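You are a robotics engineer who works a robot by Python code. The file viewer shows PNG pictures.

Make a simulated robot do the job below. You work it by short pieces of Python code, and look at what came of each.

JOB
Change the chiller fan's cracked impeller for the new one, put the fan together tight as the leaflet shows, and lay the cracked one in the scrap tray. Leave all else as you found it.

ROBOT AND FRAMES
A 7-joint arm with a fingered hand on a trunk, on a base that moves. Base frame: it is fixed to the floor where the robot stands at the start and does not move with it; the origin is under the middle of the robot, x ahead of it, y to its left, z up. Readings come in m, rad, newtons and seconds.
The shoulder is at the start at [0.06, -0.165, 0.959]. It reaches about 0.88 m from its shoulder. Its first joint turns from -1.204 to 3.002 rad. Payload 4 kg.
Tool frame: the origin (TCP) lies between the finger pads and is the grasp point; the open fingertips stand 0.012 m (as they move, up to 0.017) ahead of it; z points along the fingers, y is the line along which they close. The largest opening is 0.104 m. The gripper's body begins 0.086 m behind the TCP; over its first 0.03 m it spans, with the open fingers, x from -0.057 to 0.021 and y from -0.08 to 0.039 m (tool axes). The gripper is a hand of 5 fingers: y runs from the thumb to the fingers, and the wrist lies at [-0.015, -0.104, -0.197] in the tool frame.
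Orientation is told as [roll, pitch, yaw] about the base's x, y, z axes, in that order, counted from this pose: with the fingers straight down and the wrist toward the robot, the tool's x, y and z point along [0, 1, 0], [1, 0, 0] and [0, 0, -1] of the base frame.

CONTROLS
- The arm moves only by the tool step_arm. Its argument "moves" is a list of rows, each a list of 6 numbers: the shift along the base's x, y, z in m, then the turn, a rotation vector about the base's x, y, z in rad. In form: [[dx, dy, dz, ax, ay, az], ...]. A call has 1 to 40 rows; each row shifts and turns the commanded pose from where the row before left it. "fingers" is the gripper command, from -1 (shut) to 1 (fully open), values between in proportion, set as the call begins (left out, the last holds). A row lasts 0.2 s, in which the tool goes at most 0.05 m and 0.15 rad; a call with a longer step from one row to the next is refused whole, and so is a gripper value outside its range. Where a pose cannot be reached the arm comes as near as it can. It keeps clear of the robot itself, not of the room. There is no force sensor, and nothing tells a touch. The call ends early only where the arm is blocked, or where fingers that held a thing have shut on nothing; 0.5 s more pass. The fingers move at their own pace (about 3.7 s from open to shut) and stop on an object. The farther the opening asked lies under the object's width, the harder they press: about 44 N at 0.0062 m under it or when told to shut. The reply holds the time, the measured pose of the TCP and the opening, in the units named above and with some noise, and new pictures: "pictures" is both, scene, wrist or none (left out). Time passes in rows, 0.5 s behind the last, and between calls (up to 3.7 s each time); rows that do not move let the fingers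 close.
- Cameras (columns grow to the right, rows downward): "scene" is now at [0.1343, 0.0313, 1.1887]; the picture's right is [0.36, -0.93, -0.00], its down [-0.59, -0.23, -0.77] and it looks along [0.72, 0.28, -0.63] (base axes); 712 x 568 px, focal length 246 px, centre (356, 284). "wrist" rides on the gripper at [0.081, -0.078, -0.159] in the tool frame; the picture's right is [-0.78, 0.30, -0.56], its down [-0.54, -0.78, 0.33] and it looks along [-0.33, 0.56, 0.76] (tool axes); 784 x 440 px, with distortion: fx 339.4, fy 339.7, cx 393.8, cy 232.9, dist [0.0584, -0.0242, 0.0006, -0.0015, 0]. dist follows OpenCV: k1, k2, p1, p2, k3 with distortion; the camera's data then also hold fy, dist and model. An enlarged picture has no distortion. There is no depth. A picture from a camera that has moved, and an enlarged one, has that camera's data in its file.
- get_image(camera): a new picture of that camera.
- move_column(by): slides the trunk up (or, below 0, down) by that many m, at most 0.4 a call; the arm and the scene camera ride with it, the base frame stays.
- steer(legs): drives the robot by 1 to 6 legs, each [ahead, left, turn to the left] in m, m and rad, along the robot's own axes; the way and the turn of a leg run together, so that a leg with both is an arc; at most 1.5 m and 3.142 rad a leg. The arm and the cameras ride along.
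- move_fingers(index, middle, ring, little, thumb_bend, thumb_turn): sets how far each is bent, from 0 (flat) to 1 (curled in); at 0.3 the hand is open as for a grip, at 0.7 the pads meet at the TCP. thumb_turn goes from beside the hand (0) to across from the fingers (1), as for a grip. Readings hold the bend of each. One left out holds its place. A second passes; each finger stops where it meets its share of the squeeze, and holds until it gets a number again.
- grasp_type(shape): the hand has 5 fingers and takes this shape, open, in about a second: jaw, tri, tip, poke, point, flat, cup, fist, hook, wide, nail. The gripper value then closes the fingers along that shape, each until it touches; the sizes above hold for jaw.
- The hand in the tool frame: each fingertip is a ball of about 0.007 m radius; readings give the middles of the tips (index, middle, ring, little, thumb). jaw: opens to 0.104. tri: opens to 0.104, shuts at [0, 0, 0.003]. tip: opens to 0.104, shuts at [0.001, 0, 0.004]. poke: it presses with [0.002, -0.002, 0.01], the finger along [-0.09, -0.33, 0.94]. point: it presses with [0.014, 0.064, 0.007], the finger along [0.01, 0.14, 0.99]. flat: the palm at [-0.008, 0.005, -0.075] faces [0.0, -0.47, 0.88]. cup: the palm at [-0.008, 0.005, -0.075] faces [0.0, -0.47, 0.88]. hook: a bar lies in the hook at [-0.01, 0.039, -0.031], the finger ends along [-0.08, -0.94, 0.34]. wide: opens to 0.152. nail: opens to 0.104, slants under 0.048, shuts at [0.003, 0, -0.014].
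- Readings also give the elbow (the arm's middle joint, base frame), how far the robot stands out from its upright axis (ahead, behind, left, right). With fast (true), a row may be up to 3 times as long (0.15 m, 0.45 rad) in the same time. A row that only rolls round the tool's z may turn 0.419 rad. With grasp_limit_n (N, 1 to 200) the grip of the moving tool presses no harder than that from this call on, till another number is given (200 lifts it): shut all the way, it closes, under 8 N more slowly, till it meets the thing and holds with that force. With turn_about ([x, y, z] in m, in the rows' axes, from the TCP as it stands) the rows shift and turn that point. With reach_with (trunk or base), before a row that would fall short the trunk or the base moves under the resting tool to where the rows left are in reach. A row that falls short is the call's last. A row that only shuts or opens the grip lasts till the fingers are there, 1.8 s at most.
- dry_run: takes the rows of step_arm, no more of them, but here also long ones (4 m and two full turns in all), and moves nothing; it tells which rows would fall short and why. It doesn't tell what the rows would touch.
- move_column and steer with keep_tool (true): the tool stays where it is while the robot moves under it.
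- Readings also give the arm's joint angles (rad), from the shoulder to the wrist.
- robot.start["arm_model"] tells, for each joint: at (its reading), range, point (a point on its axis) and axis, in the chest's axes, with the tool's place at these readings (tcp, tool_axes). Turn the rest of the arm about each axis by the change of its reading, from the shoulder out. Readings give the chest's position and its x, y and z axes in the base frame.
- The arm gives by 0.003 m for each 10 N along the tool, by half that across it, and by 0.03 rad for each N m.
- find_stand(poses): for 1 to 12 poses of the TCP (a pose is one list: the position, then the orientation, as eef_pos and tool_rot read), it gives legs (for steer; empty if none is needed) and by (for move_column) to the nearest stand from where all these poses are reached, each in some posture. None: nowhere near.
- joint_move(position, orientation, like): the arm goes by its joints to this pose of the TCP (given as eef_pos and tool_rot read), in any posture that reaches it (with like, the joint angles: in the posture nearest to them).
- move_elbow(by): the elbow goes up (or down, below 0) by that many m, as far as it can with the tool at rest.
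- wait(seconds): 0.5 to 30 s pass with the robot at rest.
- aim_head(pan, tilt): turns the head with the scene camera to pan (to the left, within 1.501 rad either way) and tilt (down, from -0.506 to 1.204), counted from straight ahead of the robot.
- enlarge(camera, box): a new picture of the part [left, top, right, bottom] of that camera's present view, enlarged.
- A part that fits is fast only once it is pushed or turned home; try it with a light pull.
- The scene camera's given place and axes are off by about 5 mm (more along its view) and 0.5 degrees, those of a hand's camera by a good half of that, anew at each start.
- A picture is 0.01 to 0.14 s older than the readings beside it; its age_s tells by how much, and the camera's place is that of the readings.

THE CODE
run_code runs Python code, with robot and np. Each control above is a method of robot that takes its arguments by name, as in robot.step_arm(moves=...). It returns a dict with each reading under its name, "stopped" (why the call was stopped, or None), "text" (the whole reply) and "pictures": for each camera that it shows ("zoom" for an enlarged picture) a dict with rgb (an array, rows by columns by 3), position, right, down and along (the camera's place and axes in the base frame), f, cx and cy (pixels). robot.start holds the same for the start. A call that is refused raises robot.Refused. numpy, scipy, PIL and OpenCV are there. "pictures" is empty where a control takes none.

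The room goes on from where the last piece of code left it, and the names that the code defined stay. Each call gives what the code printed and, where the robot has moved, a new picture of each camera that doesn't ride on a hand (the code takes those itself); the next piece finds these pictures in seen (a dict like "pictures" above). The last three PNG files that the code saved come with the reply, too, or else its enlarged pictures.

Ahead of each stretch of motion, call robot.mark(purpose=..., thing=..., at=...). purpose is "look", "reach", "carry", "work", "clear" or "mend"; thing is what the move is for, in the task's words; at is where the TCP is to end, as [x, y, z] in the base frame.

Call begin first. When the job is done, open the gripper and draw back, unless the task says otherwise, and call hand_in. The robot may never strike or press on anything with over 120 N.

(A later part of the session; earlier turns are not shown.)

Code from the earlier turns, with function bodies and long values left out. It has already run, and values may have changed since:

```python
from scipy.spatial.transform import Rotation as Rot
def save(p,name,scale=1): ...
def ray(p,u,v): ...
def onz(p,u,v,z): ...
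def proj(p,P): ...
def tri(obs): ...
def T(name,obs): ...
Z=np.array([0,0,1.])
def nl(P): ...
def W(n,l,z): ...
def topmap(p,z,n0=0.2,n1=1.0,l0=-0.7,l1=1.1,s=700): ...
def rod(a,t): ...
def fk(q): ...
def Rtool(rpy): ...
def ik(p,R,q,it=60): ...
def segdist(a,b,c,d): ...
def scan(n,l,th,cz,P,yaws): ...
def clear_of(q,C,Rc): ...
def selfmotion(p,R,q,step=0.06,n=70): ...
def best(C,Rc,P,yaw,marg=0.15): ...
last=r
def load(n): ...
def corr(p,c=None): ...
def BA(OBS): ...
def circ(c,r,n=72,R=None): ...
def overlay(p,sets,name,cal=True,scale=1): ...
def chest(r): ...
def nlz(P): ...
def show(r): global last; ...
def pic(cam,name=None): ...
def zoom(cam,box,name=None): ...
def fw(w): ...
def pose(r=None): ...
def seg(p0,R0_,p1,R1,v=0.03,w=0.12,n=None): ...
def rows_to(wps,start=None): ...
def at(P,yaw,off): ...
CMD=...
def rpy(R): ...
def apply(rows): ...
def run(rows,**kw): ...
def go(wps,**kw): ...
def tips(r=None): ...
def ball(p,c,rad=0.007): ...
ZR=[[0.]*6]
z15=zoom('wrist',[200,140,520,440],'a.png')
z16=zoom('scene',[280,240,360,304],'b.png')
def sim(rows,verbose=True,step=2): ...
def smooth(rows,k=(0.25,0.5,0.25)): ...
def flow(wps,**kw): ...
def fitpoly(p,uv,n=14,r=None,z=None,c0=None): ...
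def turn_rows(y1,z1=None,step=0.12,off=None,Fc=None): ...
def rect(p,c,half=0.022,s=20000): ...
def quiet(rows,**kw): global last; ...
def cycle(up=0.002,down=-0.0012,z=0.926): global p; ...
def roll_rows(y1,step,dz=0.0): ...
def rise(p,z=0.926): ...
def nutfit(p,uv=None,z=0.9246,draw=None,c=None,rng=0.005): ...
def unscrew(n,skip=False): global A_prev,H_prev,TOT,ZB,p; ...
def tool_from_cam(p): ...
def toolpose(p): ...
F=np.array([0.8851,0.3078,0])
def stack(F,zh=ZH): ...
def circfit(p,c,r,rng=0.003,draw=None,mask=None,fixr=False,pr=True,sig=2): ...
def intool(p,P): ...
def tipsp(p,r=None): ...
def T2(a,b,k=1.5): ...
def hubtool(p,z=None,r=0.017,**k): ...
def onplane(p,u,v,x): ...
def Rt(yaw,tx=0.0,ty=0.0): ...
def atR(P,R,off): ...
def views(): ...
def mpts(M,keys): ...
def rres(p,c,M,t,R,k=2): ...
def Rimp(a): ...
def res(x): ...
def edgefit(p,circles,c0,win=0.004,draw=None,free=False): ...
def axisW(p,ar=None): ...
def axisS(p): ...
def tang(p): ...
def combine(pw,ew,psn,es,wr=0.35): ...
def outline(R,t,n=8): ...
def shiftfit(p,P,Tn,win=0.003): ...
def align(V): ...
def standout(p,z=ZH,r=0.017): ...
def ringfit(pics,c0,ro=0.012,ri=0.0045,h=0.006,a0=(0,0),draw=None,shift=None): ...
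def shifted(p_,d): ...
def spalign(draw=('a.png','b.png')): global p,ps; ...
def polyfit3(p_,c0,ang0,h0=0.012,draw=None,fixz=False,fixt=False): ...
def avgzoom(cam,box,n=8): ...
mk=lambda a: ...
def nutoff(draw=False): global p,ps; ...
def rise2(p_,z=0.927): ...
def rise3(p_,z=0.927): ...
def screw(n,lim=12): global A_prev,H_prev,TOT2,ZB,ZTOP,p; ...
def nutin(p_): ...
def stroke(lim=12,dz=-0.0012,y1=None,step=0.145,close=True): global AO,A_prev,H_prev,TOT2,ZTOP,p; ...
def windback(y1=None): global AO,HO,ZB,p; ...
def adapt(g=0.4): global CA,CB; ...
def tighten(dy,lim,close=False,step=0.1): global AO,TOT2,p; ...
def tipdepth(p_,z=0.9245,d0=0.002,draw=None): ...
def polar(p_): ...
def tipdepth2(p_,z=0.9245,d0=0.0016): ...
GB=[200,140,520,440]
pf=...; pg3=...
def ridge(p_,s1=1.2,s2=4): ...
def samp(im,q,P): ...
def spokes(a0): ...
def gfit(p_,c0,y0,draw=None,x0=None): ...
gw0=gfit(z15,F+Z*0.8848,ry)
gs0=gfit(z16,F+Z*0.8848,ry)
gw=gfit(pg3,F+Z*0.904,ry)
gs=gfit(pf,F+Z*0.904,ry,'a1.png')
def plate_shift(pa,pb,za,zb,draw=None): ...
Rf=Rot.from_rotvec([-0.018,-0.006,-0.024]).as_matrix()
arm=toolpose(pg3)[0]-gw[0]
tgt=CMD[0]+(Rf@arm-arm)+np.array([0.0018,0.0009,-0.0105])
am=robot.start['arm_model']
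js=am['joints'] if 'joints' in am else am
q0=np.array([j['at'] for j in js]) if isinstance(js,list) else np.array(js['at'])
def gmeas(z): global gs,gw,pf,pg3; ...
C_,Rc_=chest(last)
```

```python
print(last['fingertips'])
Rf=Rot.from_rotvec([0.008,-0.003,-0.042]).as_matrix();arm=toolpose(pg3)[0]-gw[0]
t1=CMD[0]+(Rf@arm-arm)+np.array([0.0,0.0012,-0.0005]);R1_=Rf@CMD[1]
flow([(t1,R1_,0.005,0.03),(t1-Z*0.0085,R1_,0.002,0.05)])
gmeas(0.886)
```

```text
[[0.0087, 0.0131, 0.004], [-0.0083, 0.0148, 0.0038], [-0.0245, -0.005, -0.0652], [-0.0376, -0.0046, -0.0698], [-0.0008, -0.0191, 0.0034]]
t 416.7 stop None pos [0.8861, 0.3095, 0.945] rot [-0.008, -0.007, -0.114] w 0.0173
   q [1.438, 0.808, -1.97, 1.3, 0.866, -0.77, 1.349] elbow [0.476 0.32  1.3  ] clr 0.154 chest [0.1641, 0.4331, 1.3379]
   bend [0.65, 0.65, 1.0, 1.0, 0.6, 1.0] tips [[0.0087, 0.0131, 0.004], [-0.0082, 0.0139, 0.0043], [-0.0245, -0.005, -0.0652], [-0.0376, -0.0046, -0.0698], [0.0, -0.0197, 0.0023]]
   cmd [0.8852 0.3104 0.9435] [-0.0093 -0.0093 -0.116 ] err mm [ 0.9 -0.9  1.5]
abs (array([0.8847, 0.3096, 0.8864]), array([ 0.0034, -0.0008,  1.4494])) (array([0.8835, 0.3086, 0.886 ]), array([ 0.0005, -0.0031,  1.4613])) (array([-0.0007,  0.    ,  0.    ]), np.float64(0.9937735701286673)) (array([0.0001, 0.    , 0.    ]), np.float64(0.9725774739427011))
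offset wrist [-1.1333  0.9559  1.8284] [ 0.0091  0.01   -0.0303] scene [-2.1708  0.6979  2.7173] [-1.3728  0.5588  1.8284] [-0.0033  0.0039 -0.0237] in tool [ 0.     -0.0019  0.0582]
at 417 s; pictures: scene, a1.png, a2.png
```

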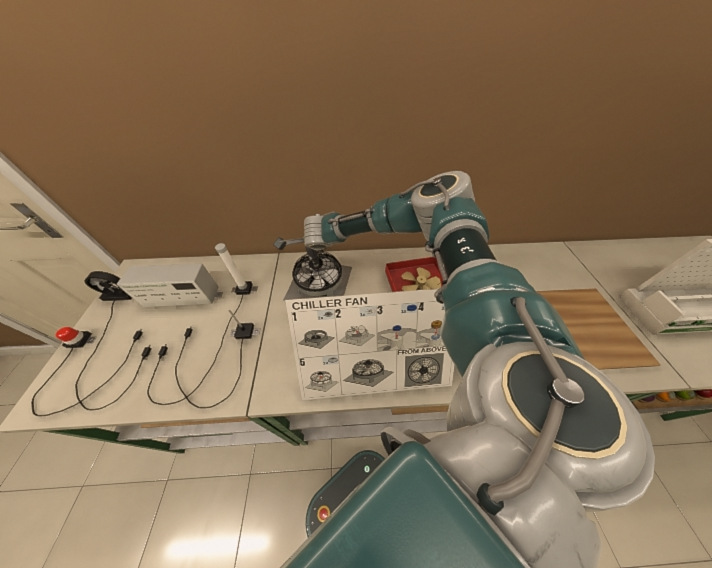

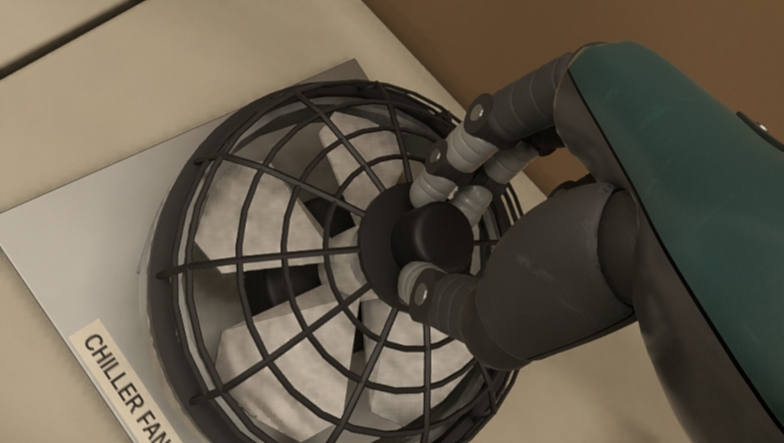

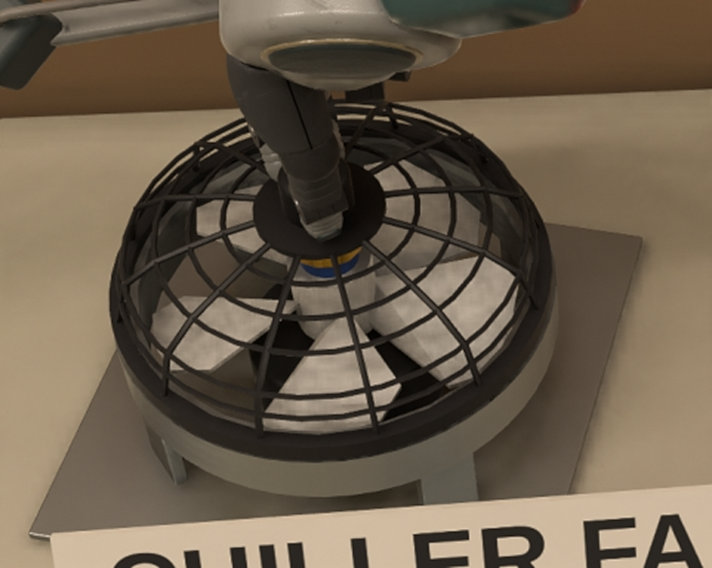

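```python
t2=CMD[0]+np.array([0.0009,-0.0005,-0.0065])
robot.mark(purpose='work',thing='fan guard (press it home)',at=t2.tolist())
R2_=Rot.from_rotvec([0,0,0.02]).as_matrix()@CMD[1]
flow([(t2+Z*0.005,R2_,0.002,0.05),(t2,R2_,0.0015,0.05)],fingers=-1,grasp_limit_n=30)
gmeas(0.885)
```

```text
t 418.2 stop None pos [0.8854, 0.3099, 0.9439] rot [-0.006, -0.008, -0.101] w 0.0144
   q [1.429, 0.799, -1.969, 1.276, 0.874, -0.749, 1.326] elbow [0.476 0.321 1.293] clr 0.153 chest [0.161, 0.4328, 1.3387]
   bend [0.67, 0.65, 1.0, 1.0, 0.62, 1.0] tips [[0.0098, 0.0121, 0.0026], [-0.0101, 0.0128, 0.0034], [-0.0245, -0.005, -0.0652], [-0.0376, -0.0046, -0.0698], [-0.0002, -0.0187, 0.0031]]
   cmd [0.8861 0.3099 0.937 ] [-0.0093 -0.0093 -0.096 ] err mm [-0.7 -0.   6.9]
abs (array([0.8856, 0.3086, 0.8857]), array([0.0049, 0.0015, 1.4627])) (array([0.8836, 0.3082, 0.8854]), array([ 0.0017, -0.0006,  1.4756])) (array([-0.0004, -0.0005,  0.    ]), np.float64(0.9942044957468101)) (array([0.0001, 0.0001, 0.    ]), np.float64(0.9567946831895769))
offset wrist [-0.4618  0.446   1.1826] [ 0.0107  0.0124 -0.0169] scene [-2.0709  0.3151  2.1036] [-1.2396  0.1704  1.1826] [-0.0021  0.0064 -0.0094] in tool [-0.0009 -0.0023  0.0578]
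at 418 s; pictures: scene, a1.png, a2.png
```

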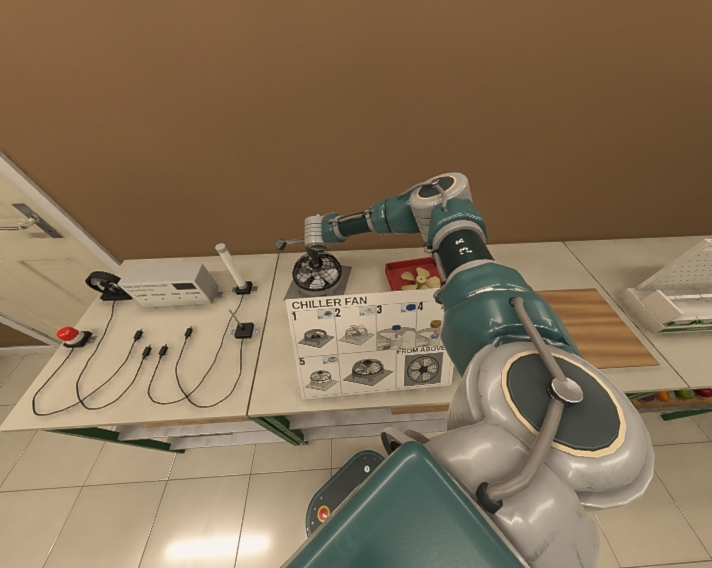

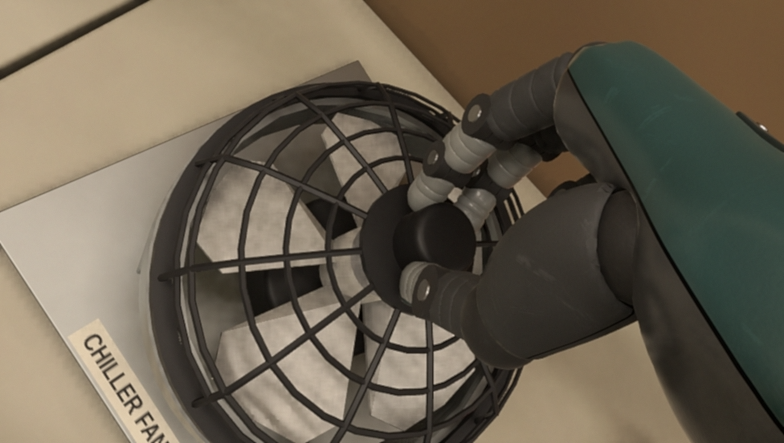

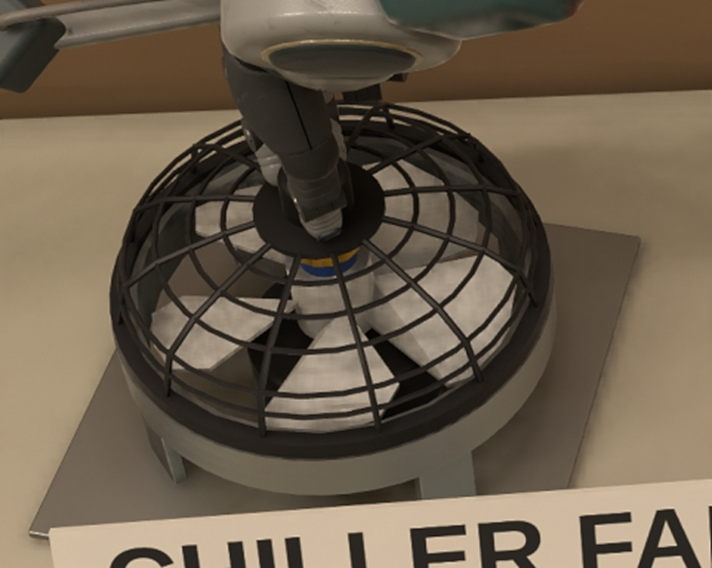

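```python
robot.mark(purpose='work',thing='fan guard (light pull to check it holds)',at=(CMD[0]+Z*0.0095).tolist())
run([[0,0,0.002,0,0,0]]*3+ZR*2+[[0,0,0.0012,0,0,0]]*3,fingers=-1,grasp_limit_n=3)
def gmeas2(z=0.885):
    global pg3,pf,gw,gs
    pg3=zoom('wrist',GB,'a1.png');pf=zoom('scene',[280,240,360,304],'a2.png')
    gw=gfit(pg3,F+Z*z,1.48);gs=gfit(pf,F+Z*z,1.48)
    ow=(gw[0]-gw0[0]-plate_shift(z15,pg3,0.885,z)[0])*1000;os_=(gs[0]-gs0[0]-plate_shift(z16,pf,0.885,z)[0])*1000
    A=[];b=[]
    for o,g_,g0_,pp in ((ow,gw,gw0,pg3),(os_,gs,gs0,pf)):
        o=o+np.cross((g_[1]-g0_[1])*[1,1,0],Z*36);d=g_[0]+Z*0.036-pp['position'];d/=np.linalg.norm(d);M=np.eye(3)-np.outer(d,d);A.append(M);b.append(M@o)
    print('two-view offset mm',np.linalg.lstsq(np.vstack(A),np.hstack(b),rcond=None)[0],'wrist',ow,'scene',os_,'tilt',gw[1]-gw0[1],gs[1]-gs0[1],'in tool',intool(pg3,gw[0]),'tool',toolpose(pg3)[0])
gmeas2()
```

```text
t 420.2 stop None pos [0.8872, 0.3089, 0.9457] rot [-0.007, -0.004, -0.102] w 0.0165
   q [1.436, 0.812, -1.965, 1.3, 0.871, -0.766, 1.33] elbow [0.479 0.32  1.296] clr 0.155 chest [0.1655, 0.4317, 1.338]
   bend [0.64, 0.64, 0.99, 1.0, 0.61, 1.0] tips [[0.0092, 0.0137, 0.004], [-0.0093, 0.0146, 0.0055], [-0.0252, -0.0063, -0.0624], [-0.0365, -0.0068, -0.0668], [-0.0006, -0.0206, 0.0035]]
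   cmd [0.8861 0.3099 0.9466] [-0.0093 -0.0093 -0.096 ] err mm [ 1.1 -1.  -0.9]
two-view offset mm [ 0.1907 -0.0944  0.1303] wrist [-0.4513  0.4901  1.0618] scene [-2.0643  0.3019  2.114 ] tilt [ 0.0087  0.0114 -0.0161] [-0.0024  0.0056 -0.0095] in tool [ 0.0001 -0.002   0.0595] tool [0.8883 0.3096 0.9451]
at 420 s; pictures: scene, a1.png, a2.png
```

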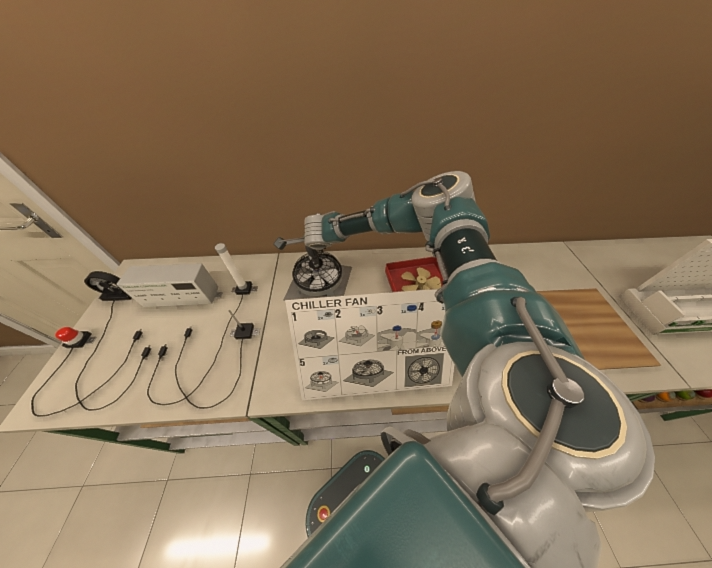

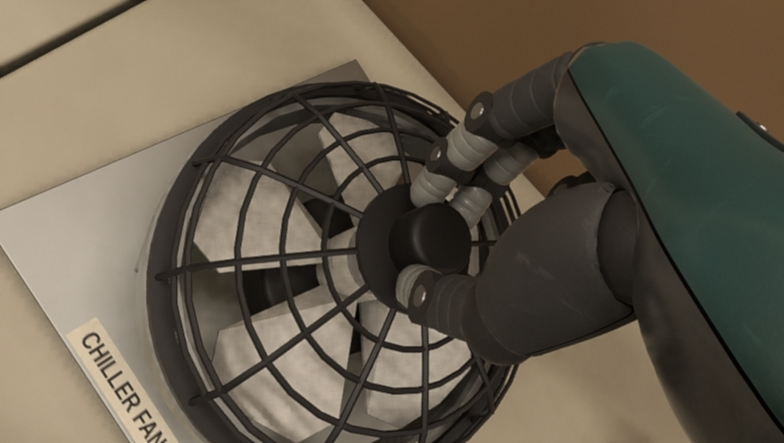

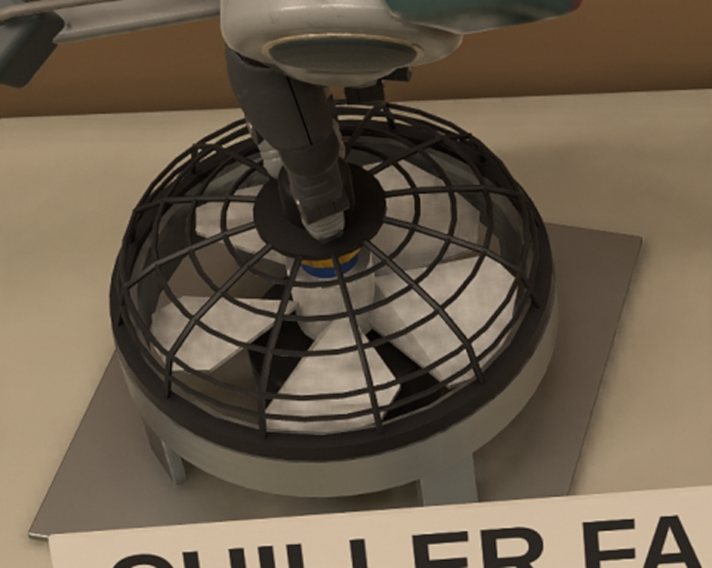

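```python
run([[0,0,0.001,0,0,0]]*2)
gmeas2()
```

```text
t 421.0 stop None pos [0.8864, 0.3103, 0.9473] rot [-0.005, -0.006, -0.101] w 0.016
   q [1.44, 0.815, -1.963, 1.307, 0.871, -0.768, 1.328] elbow [0.479 0.318 1.3  ] clr 0.156 chest [0.1657, 0.4318, 1.338]
   bend [0.65, 0.63, 0.99, 1.0, 0.62, 1.0] tips [[0.0092, 0.0137, 0.004], [-0.0093, 0.0146, 0.0055], [-0.0252, -0.0062, -0.061], [-0.0365, -0.0068, -0.0668], [-0.0005, -0.0208, 0.0045]]
   cmd [0.8861 0.3099 0.9486] [-0.0093 -0.0093 -0.096 ] err mm [ 0.3  0.4 -1.3]
two-view offset mm [ 0.1079 -0.1306  0.3094] wrist [-0.5378  0.3835  1.3184] scene [-2.2182  0.3479  2.2631] tilt [ 0.0084  0.0124 -0.0174] [-0.0022  0.0061 -0.0091] in tool [-0.0005 -0.0022  0.062 ] tool [0.8865 0.3086 0.9479]
at 421 s; pictures: scene, a1.png, a2.png
```

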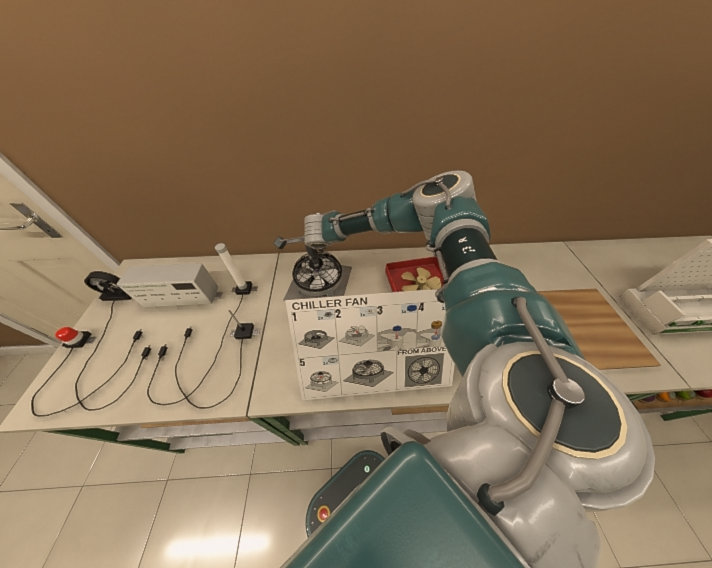

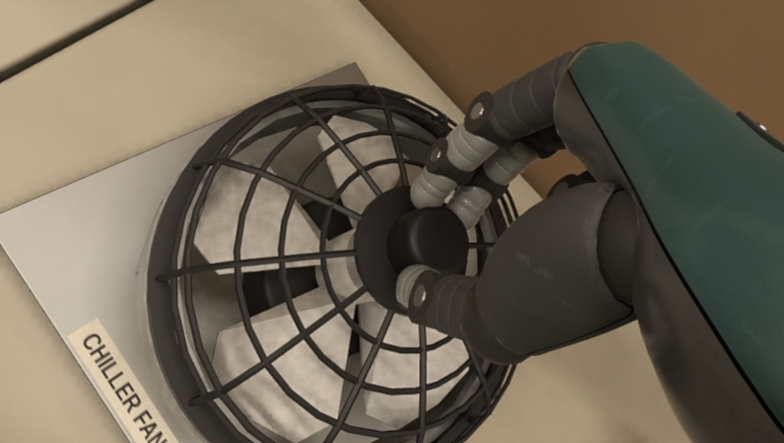

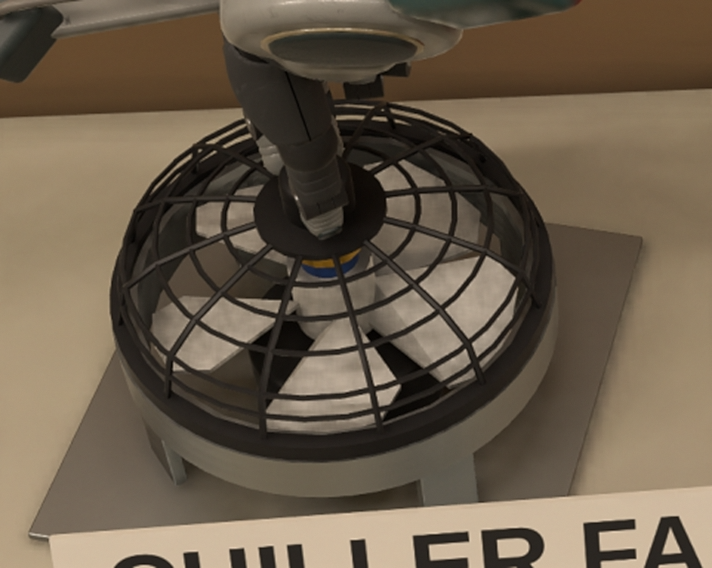

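```python
END=W(0.69,0.45,1.12)
robot.mark(purpose='clear',thing='fan guard',at=END.tolist())
rows=ZR+smooth(rows_to([(CMD[0]+Z*0.04,-0.1,0.02,0.1),(END,-0.15,0.035,0.1)],tuple(CMD)))
c_=sim(rows,False);d_=robot.dry_run(moves=rows)['text'];print(c_,d_[:30])
if c_>0.08 and d_.startswith('every'):
    run(rows,fingers=1,grasp_limit_n=200)
pf=zoom('scene',[280,240,360,304],'a1.png');gs=gfit(pf,F+Z*0.885,1.48);print((gs[0]-gs0[0]-plate_shift(z16,pf,0.885,0.885)[0])*1000,gs[1]-gs0[1],plate_shift(z16,pf,0.885,0.885))
zoom('scene',[275,240,505,410],'a2.png');pic('wrist','a3.png')
```

```text
0.156500059884071 every row is in reach
fingerti
t 425.8 stop None pos [0.8041, 0.1788, 1.1188] rot [-0.001, 0.002, -0.148] w 0.096
   q [1.778, 1.353, -1.868, 1.775, 1.061, -1.065, 0.991] elbow [0.407 0.151 1.352] clr 0.242 chest [0.164, 0.43, 1.3387]
   bend [0.31, 0.3, 0.95, 0.96, 0.35, 0.97] tips [[0.0072, 0.0584, 0.0031], [-0.0077, 0.0592, 0.0035], [-0.0257, -0.0069, -0.0551], [-0.0362, -0.0084, -0.061], [0.0001, -0.0595, 0.0003]]
   cmd [0.8039 0.1797 1.12  ] [-0.    0.   -0.15] err mm [ 0.2 -0.9 -1.2]
[-2.4952  0.3089  2.4877] [-0.0025  0.0069 -0.0098] (array([0.0001, 0.0001, 0.    ]), np.float64(0.9512043281930329))
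at 428 s; pictures: scene, a1.png, a2.png, a3.png
```

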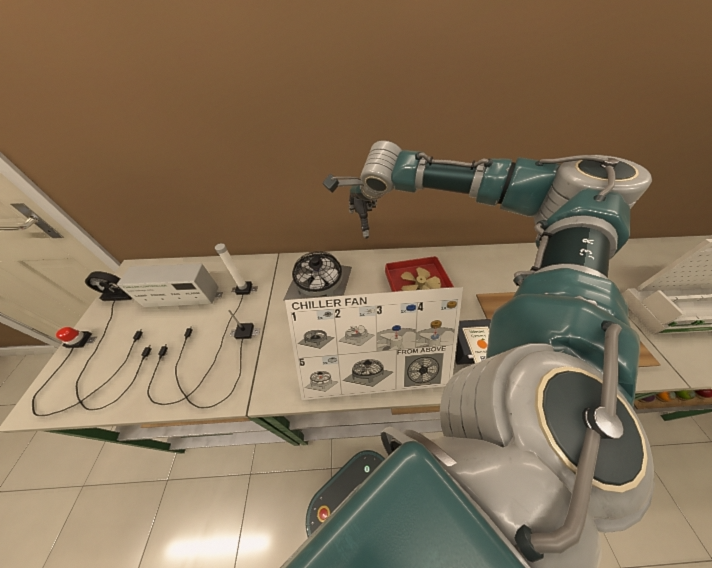

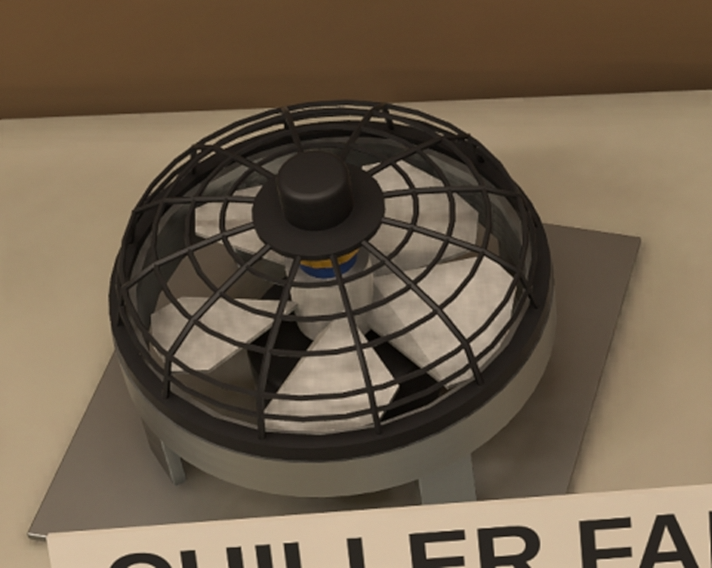

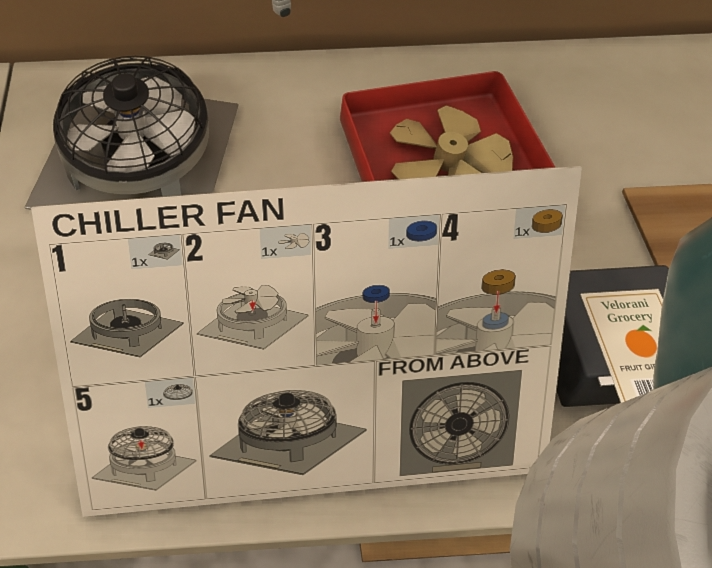

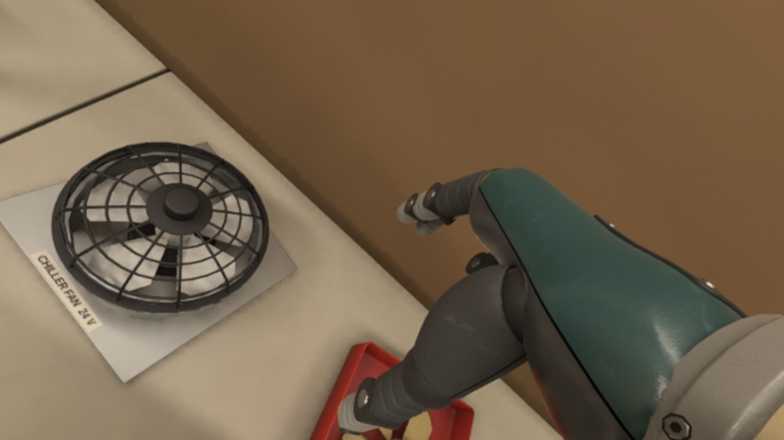

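```python
a_=rect(z16,F+Z*0.8848,0.125,3000);b_=rect(pf,F+Z*0.8848,0.125,3000)
save(np.hstack([np.rot90(a_),np.rot90(b_)]).copy(),'a1.png')
zoom('wrist',[20,120,310,340],'a2.png');zoom('scene',[380,240,470,312],'a3.png')
```

```text
at 431 s; pictures: a1.png, a2.png, a3.png
```

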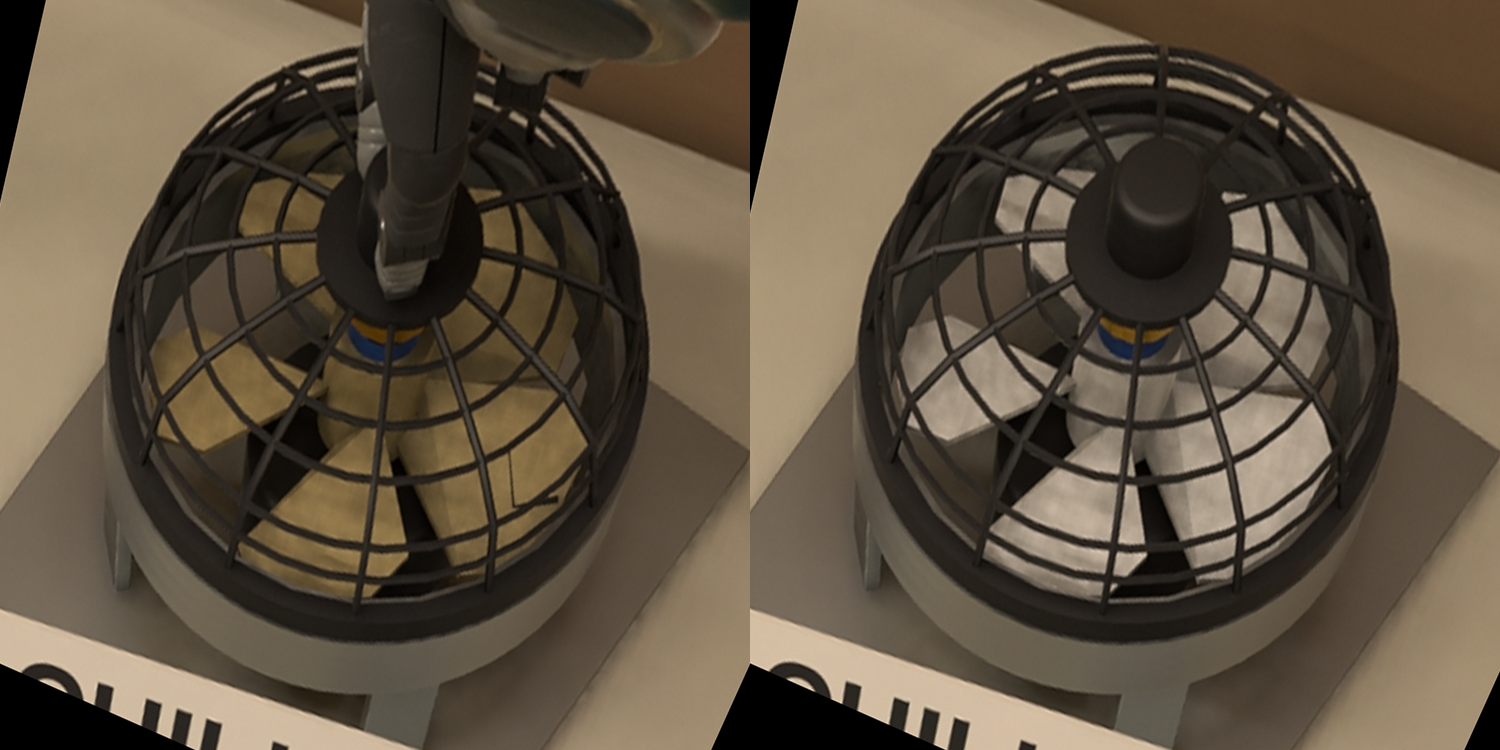

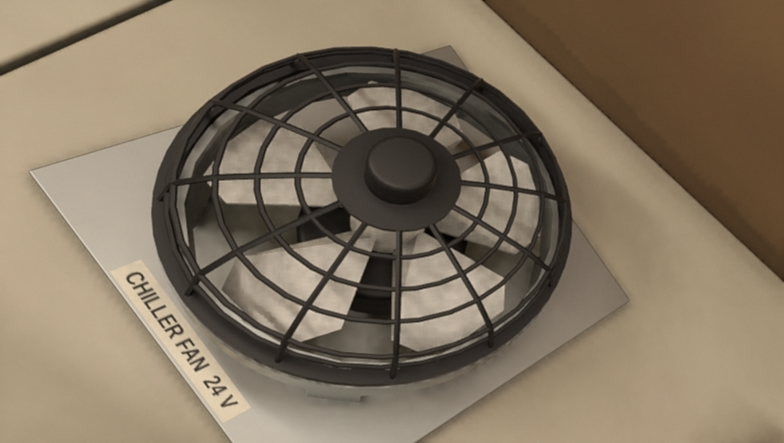

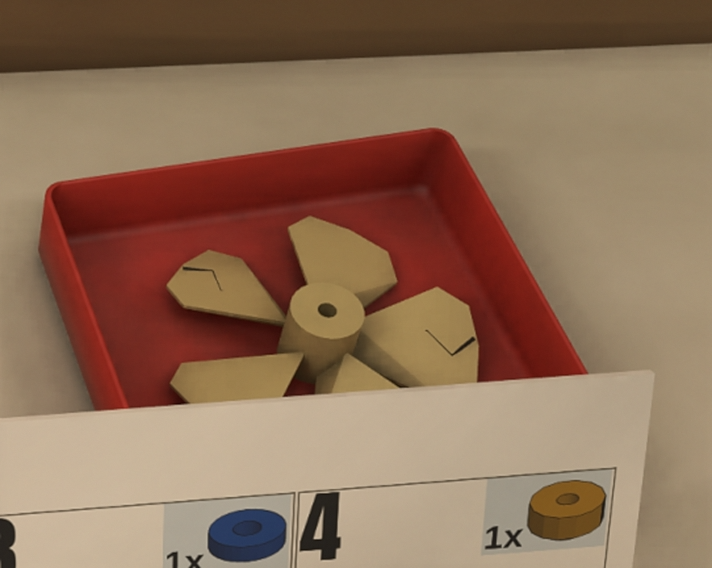

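Request:
hand_in()

```text
Handed in.
```

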